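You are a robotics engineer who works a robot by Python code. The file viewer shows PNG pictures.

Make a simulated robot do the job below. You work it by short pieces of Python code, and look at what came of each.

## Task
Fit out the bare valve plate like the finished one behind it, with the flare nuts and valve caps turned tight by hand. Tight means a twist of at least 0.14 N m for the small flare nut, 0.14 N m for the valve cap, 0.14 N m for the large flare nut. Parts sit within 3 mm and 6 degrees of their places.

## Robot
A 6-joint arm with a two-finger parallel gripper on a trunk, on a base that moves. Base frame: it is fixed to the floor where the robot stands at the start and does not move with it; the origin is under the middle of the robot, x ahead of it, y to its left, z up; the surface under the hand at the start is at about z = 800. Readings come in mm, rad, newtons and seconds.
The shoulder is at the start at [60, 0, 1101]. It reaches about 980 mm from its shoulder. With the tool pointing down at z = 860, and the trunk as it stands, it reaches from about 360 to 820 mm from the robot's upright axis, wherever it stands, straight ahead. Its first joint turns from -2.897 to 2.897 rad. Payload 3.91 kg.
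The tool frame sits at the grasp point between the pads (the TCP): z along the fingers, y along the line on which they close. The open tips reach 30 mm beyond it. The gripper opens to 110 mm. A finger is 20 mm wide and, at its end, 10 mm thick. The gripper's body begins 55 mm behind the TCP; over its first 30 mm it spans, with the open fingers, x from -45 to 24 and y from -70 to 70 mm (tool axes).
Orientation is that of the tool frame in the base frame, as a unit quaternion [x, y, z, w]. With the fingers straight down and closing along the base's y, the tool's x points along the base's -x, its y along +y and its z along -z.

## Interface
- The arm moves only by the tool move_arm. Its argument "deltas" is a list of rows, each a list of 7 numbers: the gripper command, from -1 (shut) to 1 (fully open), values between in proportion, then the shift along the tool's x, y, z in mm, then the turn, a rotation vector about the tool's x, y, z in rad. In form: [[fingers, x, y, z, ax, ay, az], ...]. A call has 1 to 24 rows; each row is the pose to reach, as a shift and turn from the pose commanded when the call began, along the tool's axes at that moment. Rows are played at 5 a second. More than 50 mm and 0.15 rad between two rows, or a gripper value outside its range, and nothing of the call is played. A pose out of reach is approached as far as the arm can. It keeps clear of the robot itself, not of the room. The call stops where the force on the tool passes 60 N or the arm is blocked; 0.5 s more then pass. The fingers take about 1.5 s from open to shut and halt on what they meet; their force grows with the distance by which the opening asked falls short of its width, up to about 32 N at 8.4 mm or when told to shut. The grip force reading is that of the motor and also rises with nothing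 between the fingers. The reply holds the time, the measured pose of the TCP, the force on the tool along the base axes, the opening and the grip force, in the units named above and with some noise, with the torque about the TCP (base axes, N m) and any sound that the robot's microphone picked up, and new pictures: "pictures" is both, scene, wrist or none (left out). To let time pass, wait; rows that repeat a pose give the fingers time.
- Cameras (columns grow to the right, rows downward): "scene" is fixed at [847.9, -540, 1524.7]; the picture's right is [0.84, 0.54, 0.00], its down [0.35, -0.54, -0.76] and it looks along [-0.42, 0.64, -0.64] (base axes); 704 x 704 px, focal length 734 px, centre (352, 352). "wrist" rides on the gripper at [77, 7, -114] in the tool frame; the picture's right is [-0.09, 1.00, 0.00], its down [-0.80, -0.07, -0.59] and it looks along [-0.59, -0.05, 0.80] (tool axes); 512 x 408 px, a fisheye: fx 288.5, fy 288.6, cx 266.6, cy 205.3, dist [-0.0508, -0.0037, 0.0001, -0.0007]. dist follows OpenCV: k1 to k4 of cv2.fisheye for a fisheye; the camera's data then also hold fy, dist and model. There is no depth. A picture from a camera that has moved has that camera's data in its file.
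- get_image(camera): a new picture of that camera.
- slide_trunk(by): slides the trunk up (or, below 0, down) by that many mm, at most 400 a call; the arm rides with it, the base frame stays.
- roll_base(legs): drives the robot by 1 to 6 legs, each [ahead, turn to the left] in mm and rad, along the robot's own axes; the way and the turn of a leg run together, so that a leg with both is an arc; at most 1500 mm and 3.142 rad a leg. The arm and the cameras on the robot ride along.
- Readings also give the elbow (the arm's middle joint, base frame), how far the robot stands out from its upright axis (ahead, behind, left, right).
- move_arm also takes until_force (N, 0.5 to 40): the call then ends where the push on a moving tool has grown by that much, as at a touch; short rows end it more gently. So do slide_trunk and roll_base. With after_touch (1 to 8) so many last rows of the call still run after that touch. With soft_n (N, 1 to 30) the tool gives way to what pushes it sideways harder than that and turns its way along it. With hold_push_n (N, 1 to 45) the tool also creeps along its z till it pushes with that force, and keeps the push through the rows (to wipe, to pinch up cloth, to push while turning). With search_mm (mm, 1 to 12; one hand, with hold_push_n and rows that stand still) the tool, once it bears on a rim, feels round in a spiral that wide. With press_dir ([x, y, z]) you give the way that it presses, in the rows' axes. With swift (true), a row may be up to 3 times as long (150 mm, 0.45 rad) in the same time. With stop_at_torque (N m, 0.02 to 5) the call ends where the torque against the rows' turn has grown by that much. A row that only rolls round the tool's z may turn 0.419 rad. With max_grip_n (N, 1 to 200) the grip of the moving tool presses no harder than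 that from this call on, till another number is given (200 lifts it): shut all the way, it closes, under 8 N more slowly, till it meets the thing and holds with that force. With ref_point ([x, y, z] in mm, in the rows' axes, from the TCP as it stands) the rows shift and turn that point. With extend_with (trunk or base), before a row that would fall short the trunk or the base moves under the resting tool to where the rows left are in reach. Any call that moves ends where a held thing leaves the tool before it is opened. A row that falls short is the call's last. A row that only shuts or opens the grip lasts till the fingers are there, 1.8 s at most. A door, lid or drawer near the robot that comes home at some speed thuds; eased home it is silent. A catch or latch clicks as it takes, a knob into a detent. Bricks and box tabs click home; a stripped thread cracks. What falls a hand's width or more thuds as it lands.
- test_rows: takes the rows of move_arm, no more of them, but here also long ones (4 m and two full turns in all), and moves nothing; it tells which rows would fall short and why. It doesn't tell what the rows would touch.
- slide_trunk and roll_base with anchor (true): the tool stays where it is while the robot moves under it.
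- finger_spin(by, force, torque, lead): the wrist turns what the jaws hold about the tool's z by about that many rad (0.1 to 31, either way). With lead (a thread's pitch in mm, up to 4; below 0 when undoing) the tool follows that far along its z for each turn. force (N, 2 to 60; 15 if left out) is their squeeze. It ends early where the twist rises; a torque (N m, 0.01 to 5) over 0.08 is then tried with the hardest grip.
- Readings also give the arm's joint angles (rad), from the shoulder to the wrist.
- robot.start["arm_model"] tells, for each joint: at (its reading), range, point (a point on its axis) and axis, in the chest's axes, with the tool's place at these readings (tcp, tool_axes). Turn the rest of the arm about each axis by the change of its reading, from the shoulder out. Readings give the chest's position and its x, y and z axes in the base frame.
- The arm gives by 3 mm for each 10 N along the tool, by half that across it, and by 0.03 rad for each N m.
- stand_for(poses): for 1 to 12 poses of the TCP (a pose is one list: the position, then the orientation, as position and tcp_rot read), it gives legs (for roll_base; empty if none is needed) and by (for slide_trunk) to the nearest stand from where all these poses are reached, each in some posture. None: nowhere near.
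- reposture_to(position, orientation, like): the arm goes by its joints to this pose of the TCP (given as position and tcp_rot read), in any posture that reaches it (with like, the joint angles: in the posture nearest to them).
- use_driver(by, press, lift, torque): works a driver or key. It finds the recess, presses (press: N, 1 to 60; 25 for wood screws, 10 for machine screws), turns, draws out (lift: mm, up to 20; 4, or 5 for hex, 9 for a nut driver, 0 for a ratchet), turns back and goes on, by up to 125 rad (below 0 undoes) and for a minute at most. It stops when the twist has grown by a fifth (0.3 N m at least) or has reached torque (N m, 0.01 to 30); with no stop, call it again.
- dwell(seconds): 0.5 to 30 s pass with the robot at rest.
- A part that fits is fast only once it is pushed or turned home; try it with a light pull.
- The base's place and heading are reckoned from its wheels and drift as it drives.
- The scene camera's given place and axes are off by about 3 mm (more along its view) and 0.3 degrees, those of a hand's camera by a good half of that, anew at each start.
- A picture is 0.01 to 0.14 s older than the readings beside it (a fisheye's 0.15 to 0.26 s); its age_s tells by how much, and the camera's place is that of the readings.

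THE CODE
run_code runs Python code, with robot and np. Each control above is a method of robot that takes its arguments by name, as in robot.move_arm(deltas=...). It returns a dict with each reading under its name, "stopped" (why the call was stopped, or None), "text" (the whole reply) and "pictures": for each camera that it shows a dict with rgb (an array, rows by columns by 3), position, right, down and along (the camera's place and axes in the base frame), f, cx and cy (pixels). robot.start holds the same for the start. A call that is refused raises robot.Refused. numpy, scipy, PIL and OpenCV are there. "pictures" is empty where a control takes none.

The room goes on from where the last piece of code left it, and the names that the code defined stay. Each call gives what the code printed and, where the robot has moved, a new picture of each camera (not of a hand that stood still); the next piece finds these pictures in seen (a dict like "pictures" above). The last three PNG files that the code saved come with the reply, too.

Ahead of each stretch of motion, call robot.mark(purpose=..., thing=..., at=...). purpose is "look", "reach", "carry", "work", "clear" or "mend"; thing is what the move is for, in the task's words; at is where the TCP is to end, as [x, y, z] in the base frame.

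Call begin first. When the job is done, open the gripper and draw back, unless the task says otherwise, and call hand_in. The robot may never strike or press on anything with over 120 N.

Request:
begin()

```text
The code runs in /workdir/runs/start0.
time_s: 0.0
position: [438.6, -224.4, 1139.6]
tcp_rot: [0.0, 1.0, 0.0, 0.0]
wrist_force: [0.7, -0.6, -0.4]
ft_torque: [0.0, 0.02, 0.0]
grip_width: 110.2
grip_force: 0.2
joint angles: [0.538, 0.15, 0.0, 1.925, 0.0, 1.066, -0.538]
elbow: [144.7, -49.3, 1493.2]
trunk travel left (down, up): [-526.0, 84.0]
robot x, y, heading: [0.1, -2.9, -0.004]
stands out: [493.0, 260.0, 263.0, 295.0]
chest position: [1.0, -0.8, 1101.9]
chest axes: [[1.0, 0.0, -0.0001], [0.0, 1.0, 0.0], [0.0001, 0.0, 1.0]]
at 0 s; pictures: scene, wrist
```

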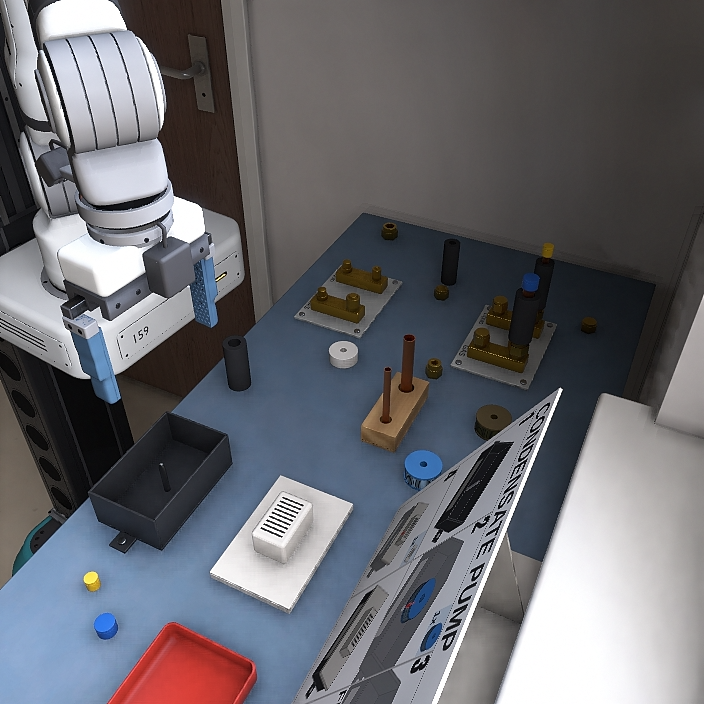

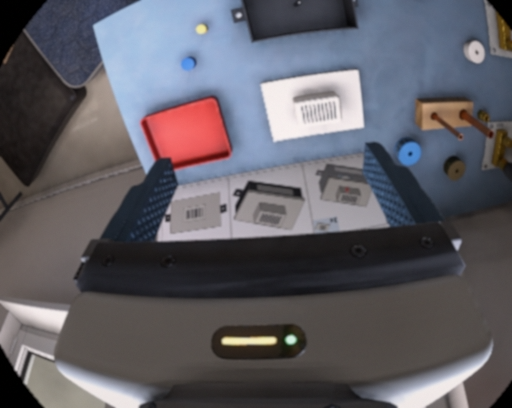

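```python
import numpy as np, cv2
from PIL import Image
s=robot.start
print(s.keys())
print(s['text'])
print(s['arm_model'])
for k,p in s['pictures'].items():
    print(k,{a:b for a,b in p.items() if a!='rgb'})
sc=s['pictures']['scene']
def crop(img,x0,y0,x1,y1,z,name,gain=1.0,gamma=1.0):
    a=img[y0:y1,x0:x1].astype(np.float32)/255
    a=np.clip(a*gain,0,1)**gamma
    a=cv2.resize((a*255).astype(np.uint8),None,fx=z,fy=z,interpolation=cv2.INTER_CUBIC)
    Image.fromarray(a).save(name)
crop(sc['rgb'],420,220,620,420,5,'a.png',1.5,0.8)
crop(sc['rgb'],270,200,470,400,5,'b.png',1.5,0.8)
crop(sc['rgb'],330,310,530,510,5,'c.png',1.2,0.8)
```

```text
dict_keys(['stopped', 'text', 'time_s', 'position', 'tcp_rot', 'wrist_force', 'ft_torque', 'grip_width', 'grip_force', 'joint angles', 'elbow', 'trunk travel left (down, up)', 'robot x, y, heading', 'stands out', 'chest position', 'chest axes', 'pictures', 'arm_model'])
time_s: 0.0
position: [438.6, -224.4, 1139.6]
tcp_rot: [0.0, 1.0, 0.0, 0.0]
wrist_force: [0.7, -0.6, -0.4]
ft_torque: [0.0, 0.02, 0.0]
grip_width: 110.2
grip_force: 0.2
joint angles: [0.538, 0.15, 0.0, 1.925, 0.0, 1.066, -0.538]
elbow: [144.7, -49.3, 1493.2]
trunk travel left (down, up): [-526.0, 84.0]
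robot x, y, heading: [0.1, -2.9, -0.004]
stands out: [493.0, 260.0, 263.0, 295.0]
chest position: [1.0, -0.8, 1101.9]
chest axes: [[1.0, 0.0, -0.0001], [0.0, 1.0, 0.0], [0.0001, 0.0, 1.0]]
{'at': [0.53756, 0.14957, 0.0, 1.9258, -0.00017, 1.06622, -0.53739], 'range': [[-2.86234, 2.86234], [-1.46608, 2.05949], [0.0, 0.0], [0.03491, 2.56563], [-2.86234, 2.86234], [-2.00713, 2.00713], [-3.00197, 3.00197]], 'point': [[59.9, 0.0, -159.8], [59.9, 0.0, 0.2], [75.3, -9.2, 118.8], [143.2, -49.6, 390.1], [247.9, -112.1, 365.9], [437.1, -224.8, 244.3], [437.1, -224.8, 174.3]], 'axis': [[0.0001, 0.0, -1.0], [0.512, 0.859, 0.0], [0.0, 0.0, 0.0], [0.512, 0.859, 0.0], [0.752, -0.4482, -0.4833], [0.5119, 0.859, -0.0001], [0.0001, -0.0001, -1.0]], 'slides': [False, False, False, False, False, False, False], 'tcp': [437.1, -224.9, 39.3], 'tool_axes': [[-1.0, 0.0001, -0.0001], [0.0001, 1.0, -0.0001], [0.0001, -0.0001, -1.0]]}
scene {'position': array([ 847.9, -540. , 1524.7]), 'right': array([0.8386, 0.5448, 0.    ]), 'down': array([ 0.3509, -0.5401, -0.7649]), 'along': array([-0.4167,  0.6415, -0.6441]), 'f': 733.7, 'cx': 352.0, 'cy': 352.0, 'age_s': 0.094}
wrist {'position': array([ 361.2, -218.7, 1256.6]), 'right': array([8.94e-02, 9.96e-01, 7.00e-04]), 'down': array([ 0.8011, -0.0723,  0.594 ]), 'along': array([ 0.5917, -0.0526, -0.8044]), 'f': 288.5, 'cx': 266.6, 'cy': 205.3, 'fy': 288.6, 'dist': array([-0.0508, -0.0037,  0.0001, -0.0007]), 'model': 'fisheye', 'age_s': 0.232}
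at 0 s; pictures: a.png, b.png, c.png
```

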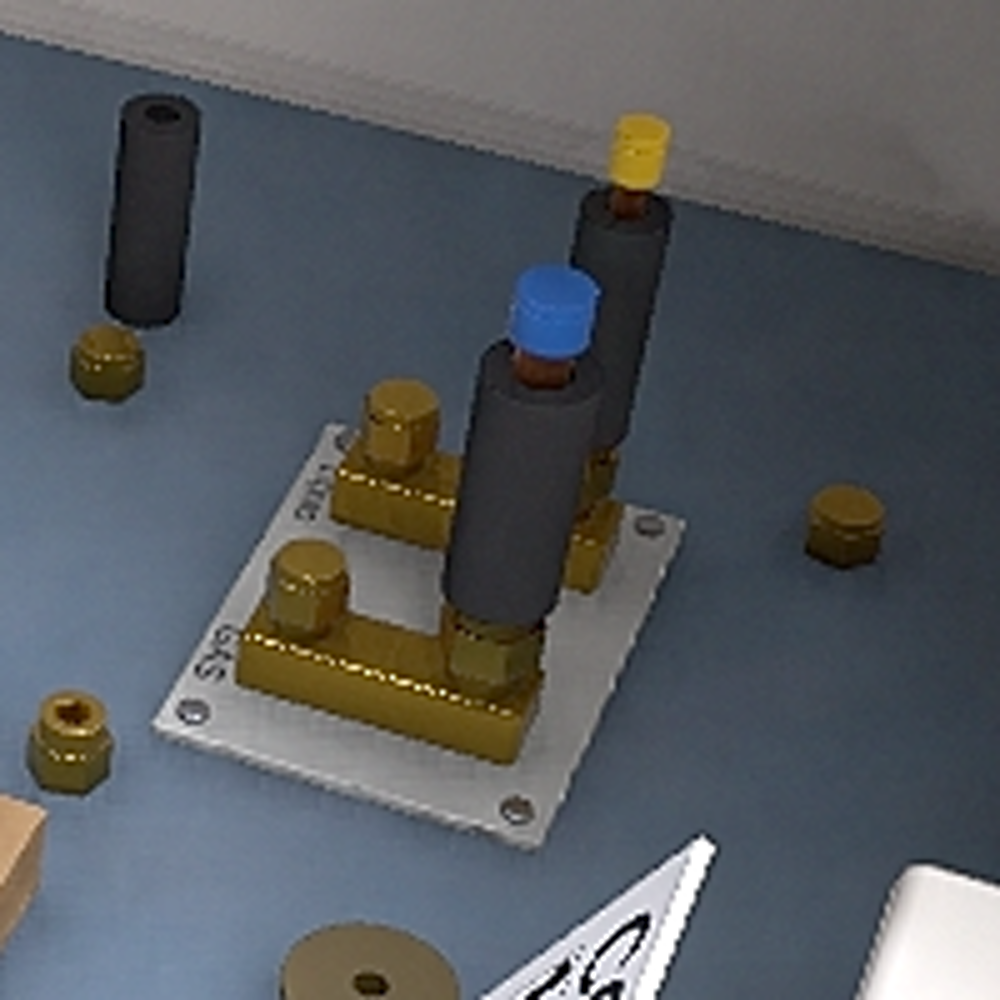

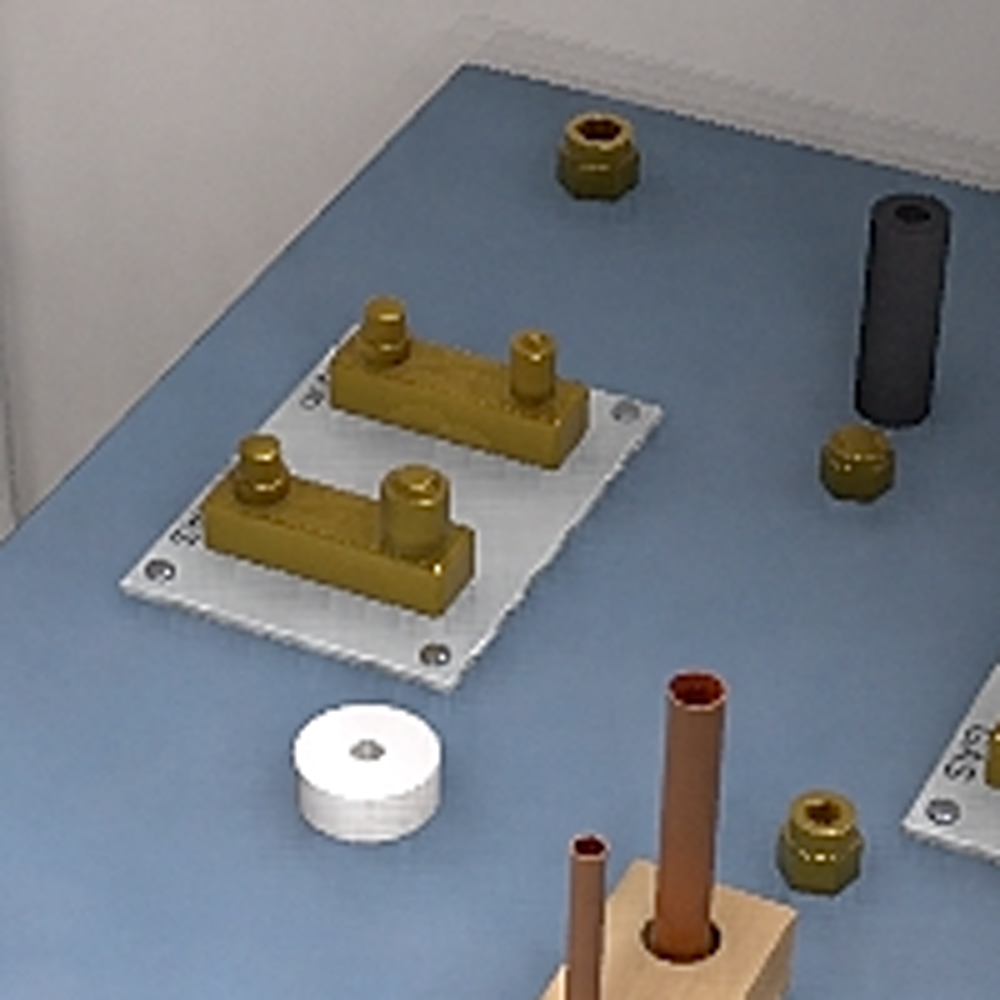

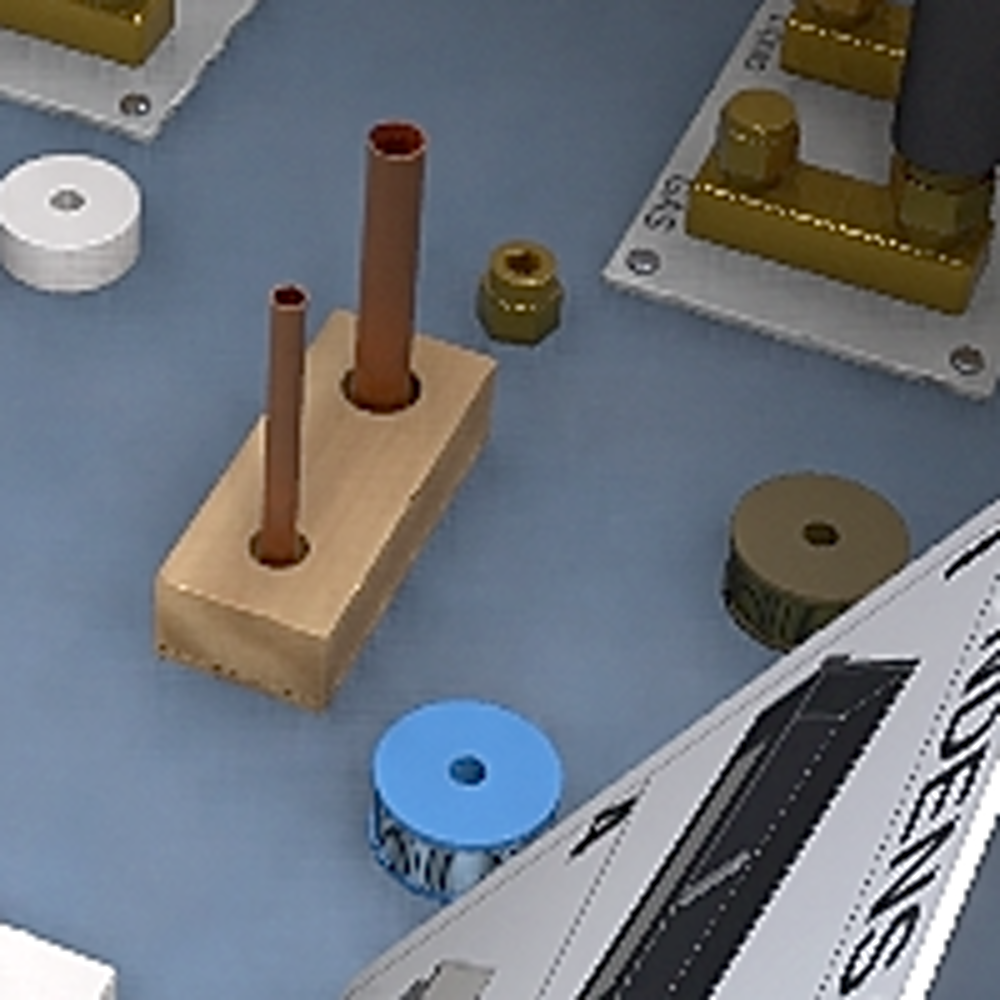

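```python
from scipy.spatial.transform import Rotation as R
def ray(p,u,v):
    if p.get('model')=='fisheye':
        K=np.array([[p['f'],0,p['cx']],[0,p['fy'],p['cy']],[0,0,1.]])
        x,y=cv2.fisheye.undistortPoints(np.array([[[u,v]]],float),K,np.array(p['dist'],float).reshape(4,1))[0,0]
    else:
        x=(u-p['cx'])/p['f'];y=(v-p['cy'])/p['f']
    d=x*np.array(p['right'])+y*np.array(p['down'])+np.array(p['along'])
    return np.array(p['position'],float),d/np.linalg.norm(d)
def onz(p,u,v,z):
    o,d=ray(p,u,v); return o+d*(z-o[2])/d[2]
def proj(p,P):
    P=np.atleast_2d(np.array(P,float))-np.array(p['position'])
    c=np.stack([P@np.array(p['right']),P@np.array(p['down']),P@np.array(p['along'])],1)
    if p.get('model')=='fisheye':
        r=np.hypot(c[:,0],c[:,1])+1e-12;th=np.arctan2(r,c[:,2]);k=p['dist']
        td=th*(1+k[0]*th**2+k[1]*th**4+k[2]*th**6+k[3]*th**8)
        return np.stack([p['cx']+p['f']*td*c[:,0]/r,p['cy']+p['fy']*td*c[:,1]/r],1)
    return np.stack([p['cx']+p['f']*c[:,0]/c[:,2],p['cy']+p['f']*c[:,1]/c[:,2]],1)
def avg(cam,n=8):
    ims=[]
    for i in range(n):
        r=robot.get_image(camera=cam)
        p=r['pictures'][cam]; ims.append(p['rgb'].astype(np.float32))
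    q=dict(p); q['rgb']=np.mean(ims,0); return q
r=robot.get_image(camera='scene'); print(r.keys(), r['text'])
S0=avg('scene',10)
W0=avg('wrist',6)
np.set_printoptions(precision=1,suppress=True)
pts={'bigNut':(389.5,234,800+5),'sleeveS':(449,281,800),'capA':(441.5,295,805),'capB':(589,328,805),'smallNut':(434,371.5,805),'sleeveL':(238.5,384,800),'yellow':(93,585,803),'blue':(107,631,803),
'plate c1':(294,317,803),'plate c2':(360.5,337,803),'plate c3':(402.5,281,803),'fin c1':(451,364.5,803),'fin c2':(527.5,389,803),'fin c3':(557,324,803),'pipeL':(406,387,825),'pipeS':(386,419,825),'white':(343.5,350,815)}
for k,(u,v,z) in pts.items(): print(k,onz(S0,u,v,z))
crop(S0['rgb'],280,210,430,360,7,'a.png',1.5,0.8)
crop(S0['rgb'],440,235,600,395,7,'b.png',1.5,0.8)
crop(S0['rgb'],50,520,190,660,6,'c.png',1.0,1)
```

```text
dict_keys(['stopped', 'text', 'taken', 'pictures']) taken
bigNut [253.6 504.4 805. ]
sleeveS [416.  433.5 800. ]
capA [427.3 383.1 805. ]
capB [665.  430.9 805. ]
smallNut [508.2 205.3 805. ]
sleeveL [279.7  30.9 800. ]
yellow [ 358.7 -314.1  803. ]
blue [ 413.1 -343.8  803. ]
plate c1 [254.3 201.4 803. ]
plate c2 [372.3 216.6 803. ]
plate c3 [350.5 385.8 803. ]
fin c1 [521.1 235.2 803. ]
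fin c2 [638.1 247.1 803. ]
fin c3 [618.1 415.8 803. ]
pipeL [500.2 134.2 825. ]
pipeS [509.   65.1 825. ]
white [375.5 163.8 815. ]
at 0 s; pictures: a.png, b.png, c.png
```

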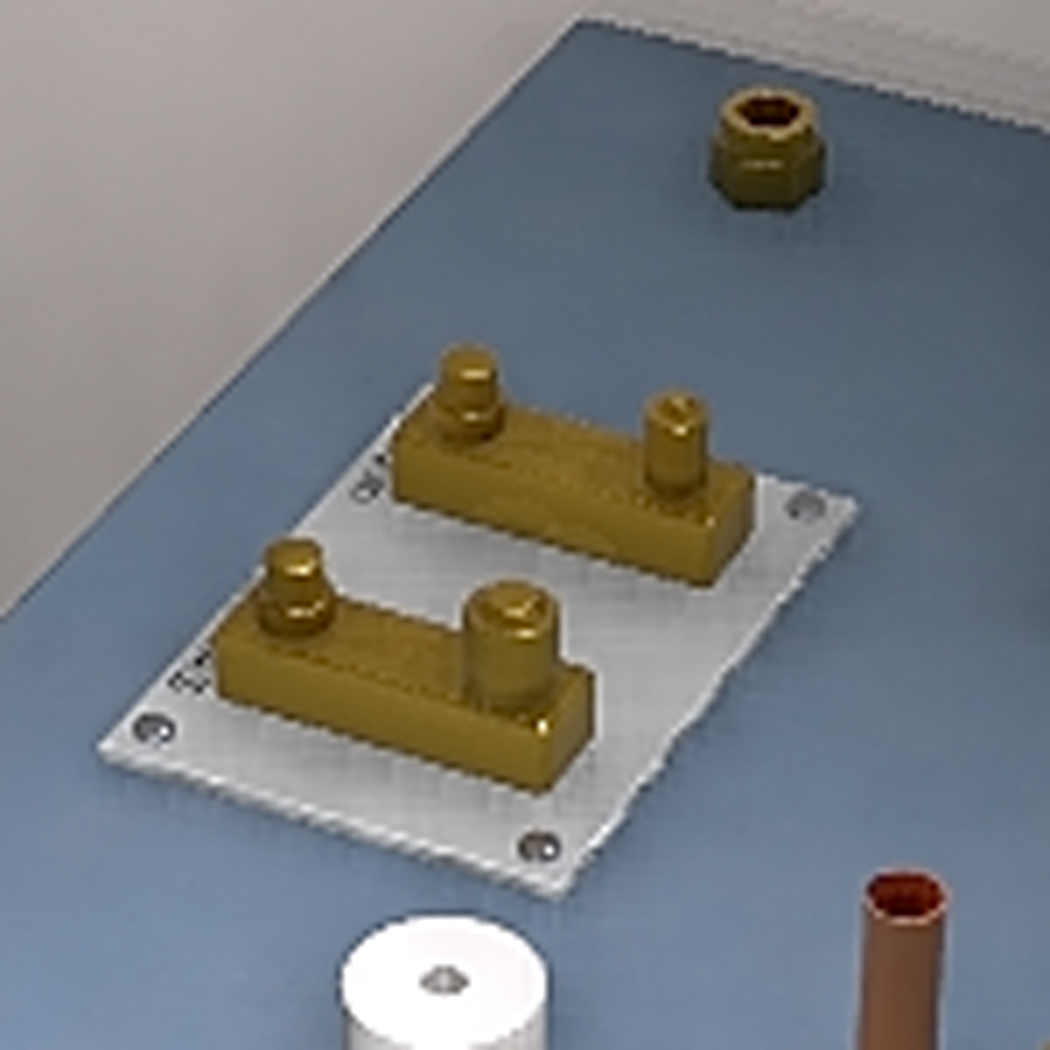

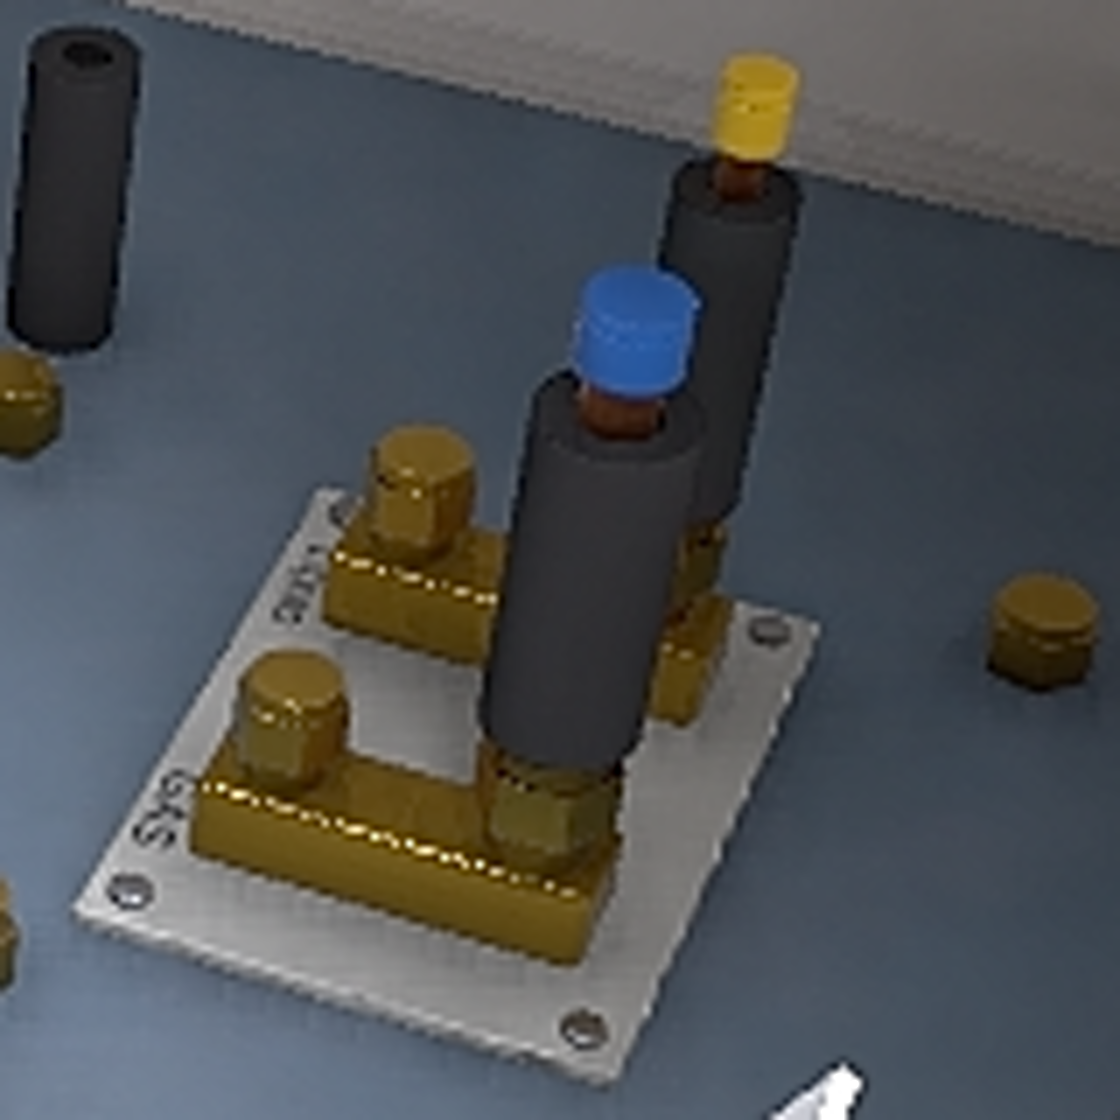

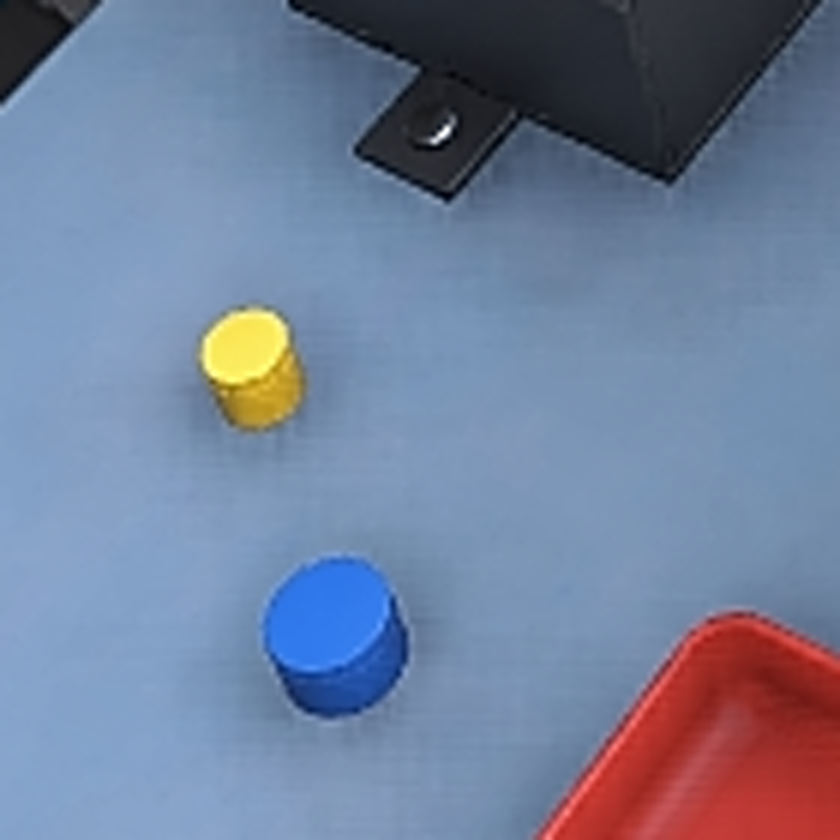

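```python
def height(p,u,v,xy):
    o,d=ray(p,u,v); t=((np.array(xy)-o[:2])@d[:2])/(d[:2]@d[:2]); P=o+t*d; return P, np.linalg.norm(P[:2]-xy)
A=lambda x,y:(280+x/7-0.5+0.5/7,210+y/7-0.5+0.5/7)
B=lambda x,y:(440+x/7-0.5+0.5/7,235+y/7-0.5+0.5/7)
for n,q in dict(c1=A(97,745),c2=A(560,888),c3=A(860,500),s1=A(153,728),s2=A(538,846),s3=A(806,506),gb1=A(218,697),gb2=A(545,795),lb1=A(394,499),lb2=A(708,588)).items(): print(n,onz(S0,*q,803))
for n,q in dict(c1=B(72,905),c2=B(610,1078),c3=B(822,622),c4=B(318,488),s1=B(130,890),s2=B(583,1028),s3=B(769,631),gb1=B(192,850),gb2=B(575,967),lb1=B(325,622),lb2=B(685,725)).items(): print('fin',n,onz(S0,*q,803))
g2=onz(S0,*A(545,795),803)
print('block top',height(S0,*A(545,728),g2[:2]))
for z in (817,819,821):
  print(z,'gas stem base',onz(S0,*A(296,612),z),'gas port base',onz(S0,*A(510,682),z),'liq stem',onz(S0,*A(470,420),z),'liq port',onz(S0,*A(675,478),z))
gp=onz(S0,*A(510,682),819); print(height(S0,*A(512,605),gp[:2]))
gs=onz(S0,*A(296,612),819); print(height(S0,*A(294,555),gs[:2]))
lp=onz(S0,*A(675,478),819); print(height(S0,*A(677,410),lp[:2]))
fp=onz(S0,*B(550,835),819); print('fin gas port',fp)
print('blue top',height(S0,*B(640,300),fp[:2]),'sleeve top',height(S0,*B(620,415),fp[:2]),'sleeve bot',height(S0,*B(562,720),fp[:2]))
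C=lambda x,y:(330+x/5-0.4,310+y/5-0.4)
w=onz(S0,*C(322,712),800); print('wood',w,height(S0,*C(326,635),w[:2]))
for z in (822,826):
  pl=onz(S0,*C(381,388),z); ps=onz(S0,*C(279,547),z); print(pl,ps,height(S0,*C(397,138),pl[:2]),height(S0,*C(289,296),ps[:2]))
sb=onz(S0,*B(60,327),800); print('sleeveS',sb,height(S0,*B(86,52),sb[:2]))
q=[0,1,0,0]
for n,P in dict(sleeveL=[280,31,870],bigNut=[254,504,832],capB=[665,431,832],gasStem=[280,245,850],gasStemHi=[280,245,900],gasPort=[340,253,860],gasPortHi=[340,253,1020],blue=[413,-344,832]).items():
    print(n,robot.stand_for(poses=[P+q])['text'])
```

```text
c1 [252. 203. 803.]
c2 [370.3 217.  803. ]
c3 [350.4 385.7 803. ]
s1 [259.  215.4 803. ]
s2 [358. 227. 803.]
s3 [340.5 376.2 803. ]
gb1 [264.7 233.4 803. ]
gb2 [349.2 243.7 803. ]
lb1 [253.8 323.5 803. ]
lb2 [338.3 333.5 803. ]
fin c1 [519.  235.5 803. ]
fin c2 [636.8 247.4 803. ]
fin c3 [617.6 417.2 803. ]
fin c4 [498.8 401.5 803. ]
fin s1 [527.2 246.7 803. ]
fin s2 [626.1 258.6 803. ]
fin s3 [608.7 407.4 803. ]
fin gb1 [532.5 265.9 803. ]
fin gb2 [617.2 275.6 803. ]
fin lb1 [522.2 355.2 803. ]
fin lb2 [605.6 364.8 803. ]
block top (array([349.1, 243.7, 822.2]), np.float64(0.09230560210438915))
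817 gas stem base [272.  255.6 817. ] gas port base [329.2 259.8 817. ] liq stem [261.9 345.3 817. ] liq port [317.6 351.4 817. ]
819 gas stem base [273.7 253.3 819. ] gas port base [330.6 257.6 819. ] liq stem [263.6 342.8 819. ] liq port [319.1 348.8 819. ]
821 gas stem base [275.3 251.1 821. ] gas port base [332.1 255.3 821. ] liq stem [265.2 340.3 821. ] liq port [320.6 346.3 821. ]
(array([331. , 257.8, 840.8]), np.float64(0.44561371014914447))
(array([273.6, 253.3, 835.3]), np.float64(0.03439274421671801))
(array([319.1, 348.9, 838.7]), np.float64(0.06486103056271979))
fin gas port [601.1 294.  819. ]
blue top (array([598.9, 293.4, 955.6]), np.float64(2.2982677412779844)) sleeve top (array([599.2, 293.5, 928.1]), np.float64(1.9607969261414586)) sleeve bot (array([599.2, 293.4, 850. ]), np.float64(1.9985181927122229))
wood [537.2  40.1 800. ] (array([537.1,  40.1, 829.4]), np.float64(0.050867800196099995))
[498.6 136.6 822. ] [506.9  67.3 822. ] (array([498.6, 136.6, 912.4]), np.float64(0.026217672417112568)) (array([506.8,  67.2, 911.8]), np.float64(0.11016503001541714))
[500.6 132.8 826. ] [508.8  63.8 826. ] (array([500.6, 132.8, 915.9]), np.float64(0.0260684327847964)) (array([508.7,  63.7, 915.2]), np.float64(0.10953793435573722))
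sleeveS [415.1 431.9 800. ] (array([414.7, 431.7, 878.9]), np.float64(0.48746497883517625))
sleeveL legs: [[-75.0, 0.0]]
by: 0.0
bigNut legs: []
by: 0.0
capB legs: [[0.0, 1.107], [167.7, 0.0], [0.0, -0.845]]
by: 0.0
gasStem legs: []
by: 0.0
gasStemHi legs: []
by: 0.0
gasPort legs: []
by: 0.0
gasPortHi legs: []
by: 0.0
blue legs: []
by: 0.0
at 0 s; pictures: scene, wrist
```

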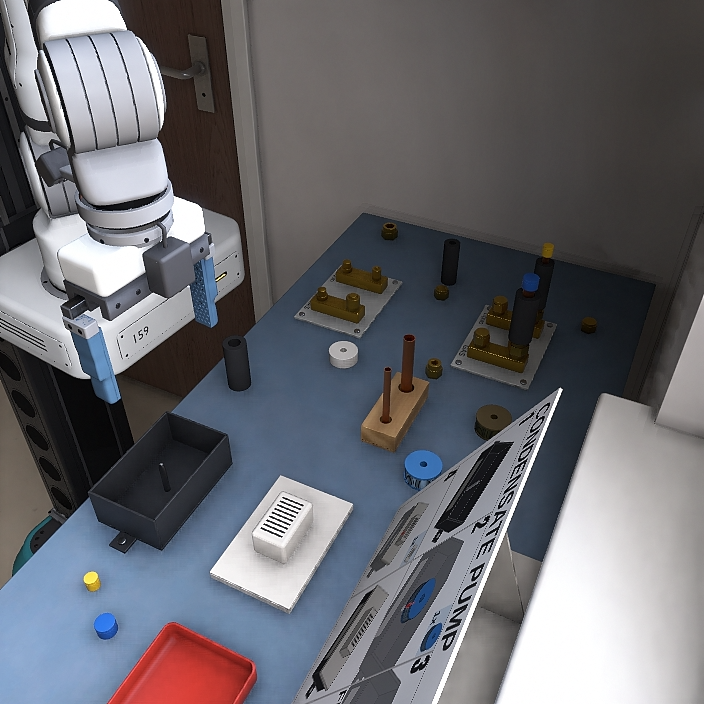

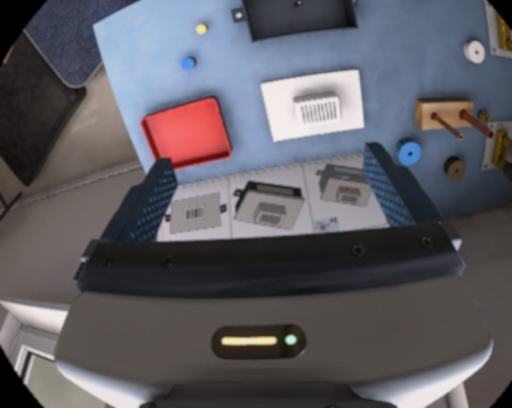

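```python
am=robot.start['arm_model']
def fk(q):
    T=np.eye(4)
    pts=[]
    for i in range(7):
        a=np.array(am['axis'][i]);p=np.array(am['point'][i])
        pts.append((T@np.r_[p,1])[:3])
        if np.linalg.norm(a)<0.5: continue
        Ri=R.from_rotvec(a/np.linalg.norm(a)*(q[i]-am['at'][i])).as_matrix()
        Ti=np.eye(4);Ti[:3,:3]=Ri;Ti[:3,3]=p-Ri@p
        T=T@Ti
    return (T@np.r_[am['tcp'],1])[:3], T[:3,:3]@np.array(am['tool_axes']).T, np.array(pts)
from scipy.optimize import least_squares
chest=np.array(robot.start['chest position'])
rng=np.array(am['range']); idx=[0,1,3,4,5,6]
def ik(P,Rm,q0=None,ch=None):
    ch=chest if ch is None else ch
    q0=np.array(am['at'] if q0 is None else q0,float)
    def f(x):
        q=q0.copy();q[idx]=x;p,r,_=fk(q)
        return np.r_[p+ch-P,200*R.from_matrix(r@Rm.T).as_rotvec()]
    s=least_squares(f,np.clip(q0[idx],rng[idx,0]+1e-6,rng[idx,1]-1e-6),bounds=(rng[idx,0],rng[idx,1]))
    q=q0.copy();q[idx]=s.x;return q,np.linalg.norm(s.fun)
R0=R.from_quat([0,1,0,0]).as_matrix()
def ori(yaw,tilt=0):
    # yaw (deg): heading of the tool's -x side; tilt (deg): the hand leans to that side
    return R.from_euler('z',yaw,degrees=True).as_matrix()@R.from_euler('y',tilt,degrees=True).as_matrix()@R0
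np.set_printoptions(precision=2,suppress=True)
print(ori(0,30))
for n,(P,y,t) in dict(capB=([665,431,832],0,0),capB2=([665,431,832],-120,0),capB3=([665,431,832],170,0),sl=([280,31,880],0,0),sl2=([280,31,880],0,30),gs=([276,250,855],0,0),n1=([343,255,860],0,30),n2=([333,245,860],-90,30),n3=([328,247,860],-120,30),n4=([333,265,860],90,30)).items():
    print(n,ik(np.array(P),ori(y,t)))
for n,(u,v) in dict(tl=(363,213),tr=(655,284),tr2=(622,398),fl=(0,590),fl2=(240,338),card1=(480,640),card2=(525,625)).items(): print(n,onz(S0,u,v,800))
img=np.clip(S0['rgb'],0,255).astype(np.uint8)
z=4;x0,y0=20,130
im=cv2.resize(img[y0:410,x0:270],None,fx=z,fy=z,interpolation=cv2.INTER_CUBIC)
tcp=np.array([438.3,-225.3,1141.])
def box(im,p,tcp,Rm,xs,ys,zs,col,x0,y0,z):
    c=[(x,y,zz) for x in xs for y in ys for zz in zs]
    uv=(proj(p,tcp+np.array(c)@Rm.T)-[x0,y0]+0.5)*z-0.5
    for i in range(8):
        for j in range(i):
            if bin(i^j).count('1')==1: cv2.line(im,tuple(np.round(uv[i]).astype(int).tolist()),tuple(np.round(uv[j]).astype(int).tolist()),col,1,cv2.LINE_AA)
box(im,S0,tcp,R0,(-45,24),(-70,70),(-55,-85),(255,0,0),x0,y0,z)
box(im,S0,tcp,R0,(-10,10),(-65,-55),(30,-30),(0,255,0),x0,y0,z)
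box(im,S0,tcp,R0,(-10,10),(65,55),(30,-30),(0,255,0),x0,y0,z)
box(im,S0,tcp,R0,(67,87),(-3,17),(-104,-124),(255,255,0),x0,y0,z)
Image.fromarray(im).save('a.png')
```

```text
[[-0.87  0.   -0.5 ]
 [ 0.    1.    0.  ]
 [ 0.5   0.   -0.87]]
capB (array([-0.62,  1.3 ,  0.  ,  0.74, -0.  ,  1.1 ,  0.62]), np.float64(4.001076688755529e-13))
capB2 (array([-0.62,  1.3 ,  0.  ,  0.74, -0.  ,  1.1 ,  2.71]), np.float64(1.1468318693077377e-13))
capB3 (array([-0.62,  1.3 ,  0.  ,  0.74, -0.  ,  1.1 , -2.35]), np.float64(4.153940679695307e-13))
sl (array([-0.14,  0.47,  0.  ,  2.57, -0.  ,  0.29,  0.15]), np.float64(49.23253398847823))
sl2 (array([-0.1 ,  0.56,  0.  ,  2.47,  0.08,  0.64,  0.02]), np.float64(1.7858711655313868e-13))
gs (array([-0.86,  0.56,  0.  ,  2.45,  0.  ,  0.13,  0.86]), np.float64(5.227264882715973e-12))
n1 (array([-0.59,  0.74,  0.  ,  2.05,  0.38,  0.84,  0.26]), np.float64(2.1638424047934549e-13))
n2 (array([-0.48,  0.62,  0.  ,  2.5 ,  2.02,  0.51,  0.04]), np.float64(5.133105993423402e-13))
n3 (array([-0.63,  0.6 ,  0.  ,  2.57,  2.7 ,  0.51,  0.01]), np.float64(13.127768353100377))
n4 (array([-0.93,  0.74,  0.  ,  2.06, -0.42,  0.83, -0.28]), np.float64(5.428942658631441e-13))
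tl [164.7  551.71 800.  ]
tr [717.8  618.78 800.  ]
tr2 [757.74 306.24 800.  ]
fl [ 275.11 -373.55  800.  ]
fl2 [213.11 114.63 800.  ]
card1 [ 746.1  -137.46  800.  ]
card2 [778.92 -96.   800.  ]
at 0 s; pictures: a.png
```

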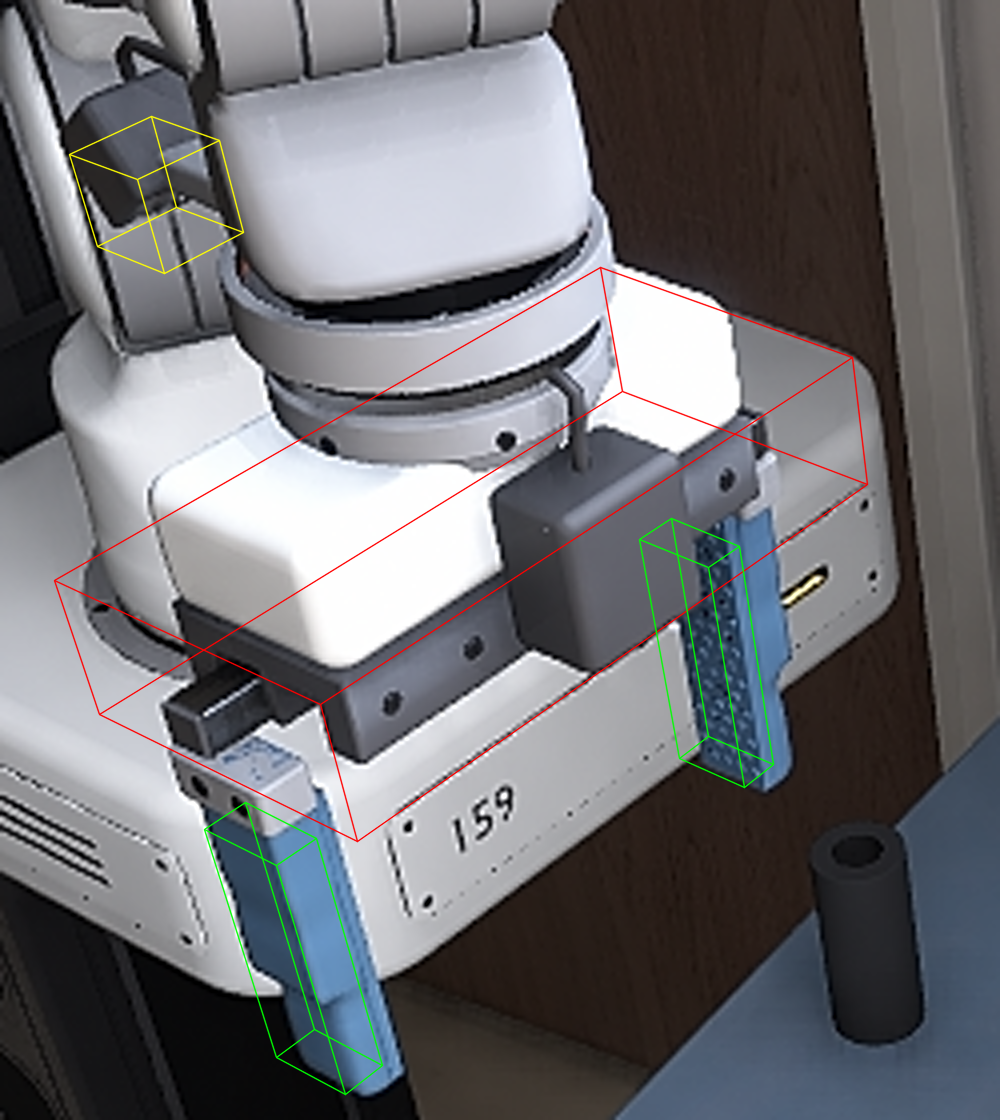

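```python
np.set_printoptions(precision=4,suppress=True)
for i in range(5):
    p=robot.get_image(camera='wrist')['pictures']['wrist']; print(p['position'],p['right'],p['along'],p['age_s'])
np.set_printoptions(precision=2,suppress=True)
def zoom(p,P,half,z,gain=1.0,gamma=1.0):
    u,v=proj(p,P)[0]; x0=int(round(u))-half; y0=int(round(v))-half
    a=cv2.copyMakeBorder(p['rgb'].astype(np.float32),200,200,200,200,cv2.BORDER_CONSTANT)[y0+200:y0+200+2*half,x0+200:x0+200+2*half]/255
    a=cv2.resize(a,None,fx=z,fy=z,interpolation=cv2.INTER_CUBIC)
    return np.ascontiguousarray((np.clip(a*gain,0,1)**gamma*255).astype(np.uint8)),x0,y0
ims=[]
for P in ([665,431,808],[427,383,808],[254,504,810],[508,205,810]):
    im,x0,y0=zoom(S0,P,16,16,2.2,0.8); ims.append(im); print(x0,y0)
Image.fromarray(np.vstack([np.hstack(ims[:2]),np.hstack(ims[2:])])).save('a.png')
crop(W0['rgb'],392,0,512,200,5,'b.png',1.2,0.9)
```

```text
[ 361.2 -218.7 1256.6] [0.0894 0.996  0.0007] [ 0.5917 -0.0526 -0.8044] 0.232
[ 361.2 -218.7 1256.6] [0.0894 0.996  0.0007] [ 0.5917 -0.0526 -0.8044] 0.232
[ 361.2 -218.7 1256.6] [0.0894 0.996  0.0007] [ 0.5917 -0.0526 -0.8044] 0.232
[ 361.2 -218.7 1256.6] [0.0894 0.996  0.0007] [ 0.5917 -0.0526 -0.8044] 0.232
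[ 361.2 -218.7 1256.6] [0.0894 0.996  0.0007] [ 0.5917 -0.0526 -0.8044] 0.232
573 310
425 277
374 216
418 353
at 0 s; pictures: a.png, b.png
```

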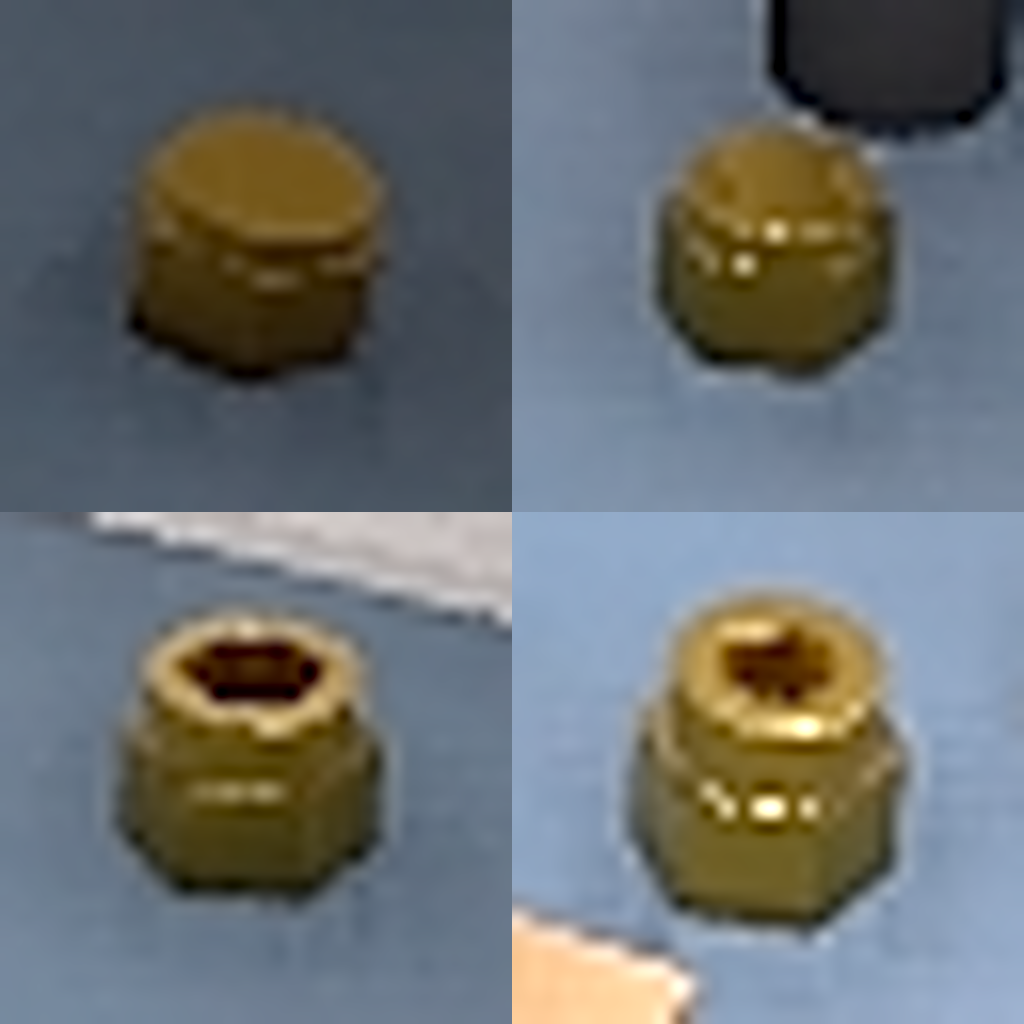

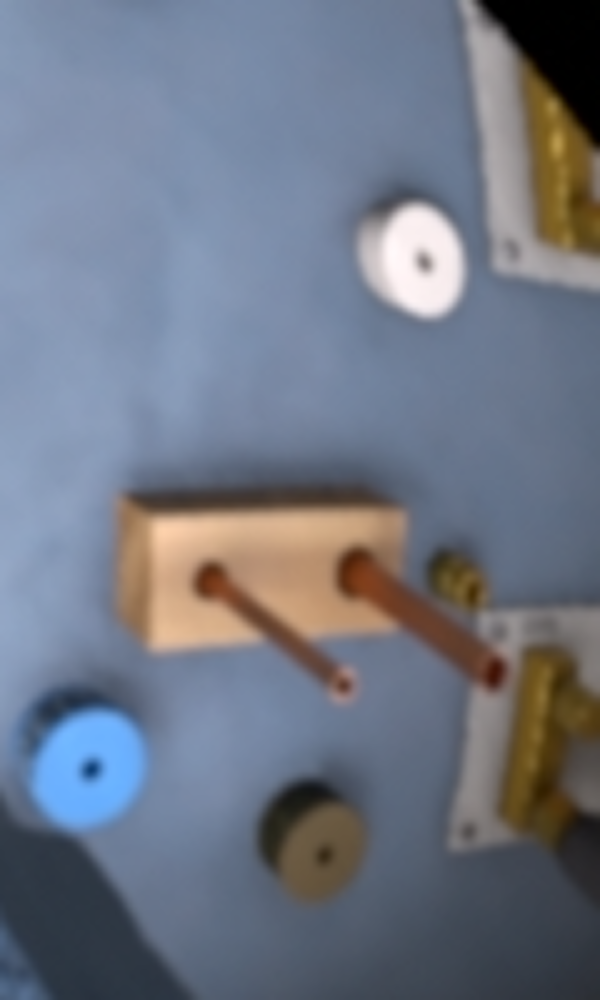

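```python
from scipy.spatial.transform import Slerp
from scipy.interpolate import CubicSpline
LOG=[]
st={'P':np.array([438.3,-225.3,1141.]),'R':R0.copy(),'w':110.,'r':robot.start}
def G(w): return float(np.clip(w/55-1,-1,1))
def upd(r,show=True):
    st['r']=r; st['P']=np.array(r['position'],float); st['R']=R.from_quat(r['tcp_rot']).as_matrix()
    LOG.append({k:v for k,v in r.items() if k!='pictures'})
    if show: print('t',r['time_s'],'stop',r['stopped'],'P',r['position'],'q',r['tcp_rot'],'F',r['wrist_force'],'T',r['ft_torque'],'w',r['grip_width'],r['grip_force'],'J',r['joint angles'])
    return r
def rows_for(poses,P0=None,Rc=None):
    P0=st['P'] if P0 is None else P0; Rc=st['R'] if Rc is None else Rc
    return [[G(w)]+(Rc.T@(np.array(P)-P0)).tolist()+R.from_matrix(Rc.T@Rm).as_rotvec().tolist() for P,Rm,w in poses]
def path(wps,step=42,rstep=0.13,blend=35,nmin=2,ease=True):
    # wps: list of (P,Rm,w); rounded corners, eased ends
    Ps=[st['P']]+[np.array(w[0],float) for w in wps]; Rs=[st['R']]+[w[1] for w in wps]; Ws=[st['w']]+[w[2] for w in wps]
    d=[max(np.linalg.norm(Ps[i+1]-Ps[i])/step,R.from_matrix(Rs[i].T@Rs[i+1]).magnitude()/rstep,1e-3) for i in range(len(wps))]
    s=np.r_[0,np.cumsum(d)]; L=s[-1]
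    sl=Slerp(s,R.from_matrix(np.array(Rs))); Pa=np.array(Ps)
    lin=lambda t:np.array([np.interp(t,s,Pa[:,k]) for k in range(3)])
    def pos(t):
        h=min(blend/step,t,L-t)
        return lin(t) if h<1e-6 else np.mean([lin(t+x) for x in np.linspace(-h,h,9)],0)
    n=max(nmin,int(np.ceil(L+(1.6 if ease else 0))))
    v=np.ones(n)
    if ease and n>=3: v[0]=0.55; v[-1]=0.35; v[-2]=min(v[-2],0.75)
    ts=np.cumsum(v)/v.sum()*L; ts[-1]=L
    return [(pos(t),sl(min(t,L)).as_matrix(),float(np.interp(t,s,Ws))) for t in ts]
def play(poses,pictures='none',show=True,**kw):
    r=robot.move_arm(deltas=rows_for(poses),pictures=pictures,**kw); st['w']=poses[-1][2]; return upd(r,show)
def go(wps,pictures='none',step=42,rstep=0.13,blend=35,**kw):
    ps=path(wps,step,rstep,blend)
    while len(ps)>24:
        r=play(ps[:20],'none',False,**kw); ps=ps[20:]
        if r['stopped']: print('STOP',r['text']); return r
    return play(ps,pictures,**kw)
tgt=[([560,130,1110],ori(-8),80),([665,431,1010],ori(-15),44)]
ps=path(tgt); print(len(ps)); print(robot.test_rows(deltas=rows_for(ps+[([665,431,829],ori(-15),44)]))['text'])
robot.mark(purpose='reach',thing='valve cap',at=[665,431,829])
r=go(tgt,'wrist'); print(r['text'])
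W1=avg('wrist',6); print(W1['position'], st['R'].T@(W1['position']-st['P']))
```

```text
19
every row is in reach
t 4.8 stop None P [662.7, 431.4, 1008.6] q [0.13, 0.991, -0.001, -0.002] F [-0.3, 1.0, 0.6] T [0.01, 0.0, -0.01] w 44.3 0.1 J [-0.62, 1.087, 0.0, 0.691, 0.0, 1.368, 0.881]
time_s: 4.8
position: [662.7, 431.4, 1008.6]
tcp_rot: [0.13, 0.991, -0.001, -0.002]
wrist_force: [-0.3, 1.0, 0.6]
ft_torque: [0.01, 0.0, -0.01]
grip_width: 44.3
grip_force: 0.1
joint angles: [-0.62, 1.087, 0.0, 0.691, 0.0, 1.368, 0.881]
elbow: [358.5, 215.2, 1253.5]
joints allow a turn about the tool's z of: [2.094, -3.84]
trunk travel left (down, up): [-526.0, 84.0]
robot x, y, heading: [0.1, -2.9, -0.004]
stands out: [718.0, 260.0, 491.0, 263.0]
chest position: [1.2, -0.6, 1101.9]
chest axes: [[1.0, 0.0, -0.0003], [0.0, 1.0, -0.0002], [0.0003, 0.0002, 1.0]]
[ 591.   455.3 1124.2] [  75.87    4.31 -115.33]
at 5 s; pictures: scene, wrist
```

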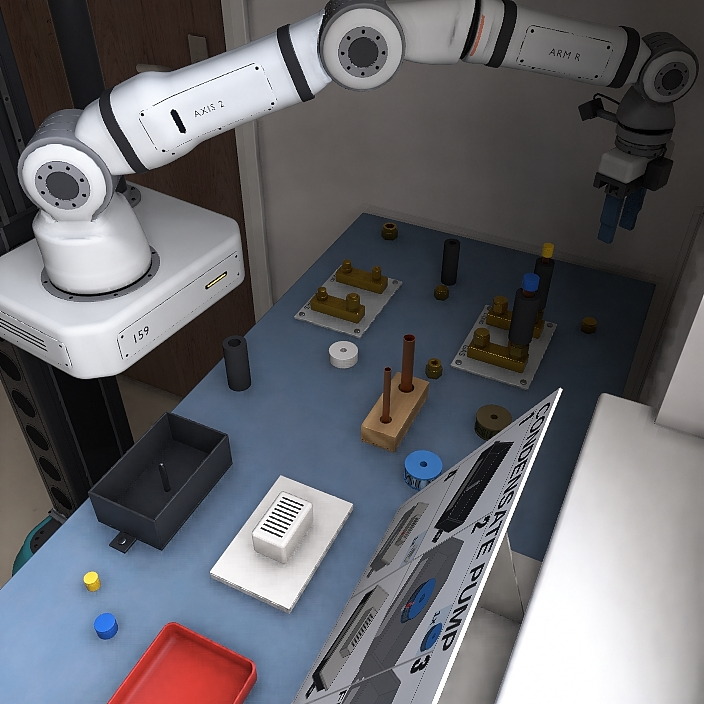

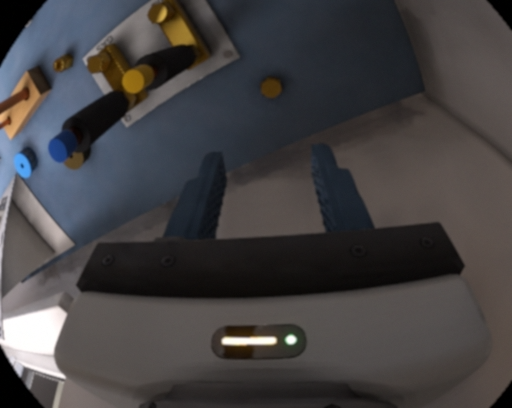

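```python
def camaxes(p): return np.array([p['right'],p['down'],p['along']],float).T
for p,r in ((W0,robot.start),(W1,st['r'])):
    Rm=R.from_quat(r['tcp_rot']).as_matrix()
    print(np.round(Rm.T@camaxes(p),4).tolist(), fk(r['joint angles'])[0]+chest, r['position'])
def tri(obs):
    A_=np.zeros((3,3));b=np.zeros(3)
    for p,u,v in obs:
        o,d=ray(p,u,v);M=np.eye(3)-np.outer(d,d);A_+=M;b+=M@o
    P=np.linalg.solve(A_,b)
    return P,[np.round(proj(p,P)[0]-[u,v],1).tolist() for p,u,v in obs]
crop(W1['rgb'],40,0,300,180,4,'a.png',1.6,0.8)
im,x0,y0=zoom(W1,[665,431,810],20,20,2.2,0.8); print(x0,y0); Image.fromarray(im).save('b.png')
```

```text
[[-0.0894, -0.8011, -0.5917], [0.996, -0.0723, -0.0526], [-0.0007, -0.594, 0.8044]] [ 438.31 -226.02 1141.28] [438.6, -224.4, 1139.6]
[[-0.0897, -0.7997, -0.5937], [0.9959, -0.072, -0.0534], [-0.0001, -0.5961, 0.8029]] [ 663.59  429.53 1010.57] [662.7, 431.4, 1008.6]
250 73
at 5 s; pictures: a.png, b.png
```

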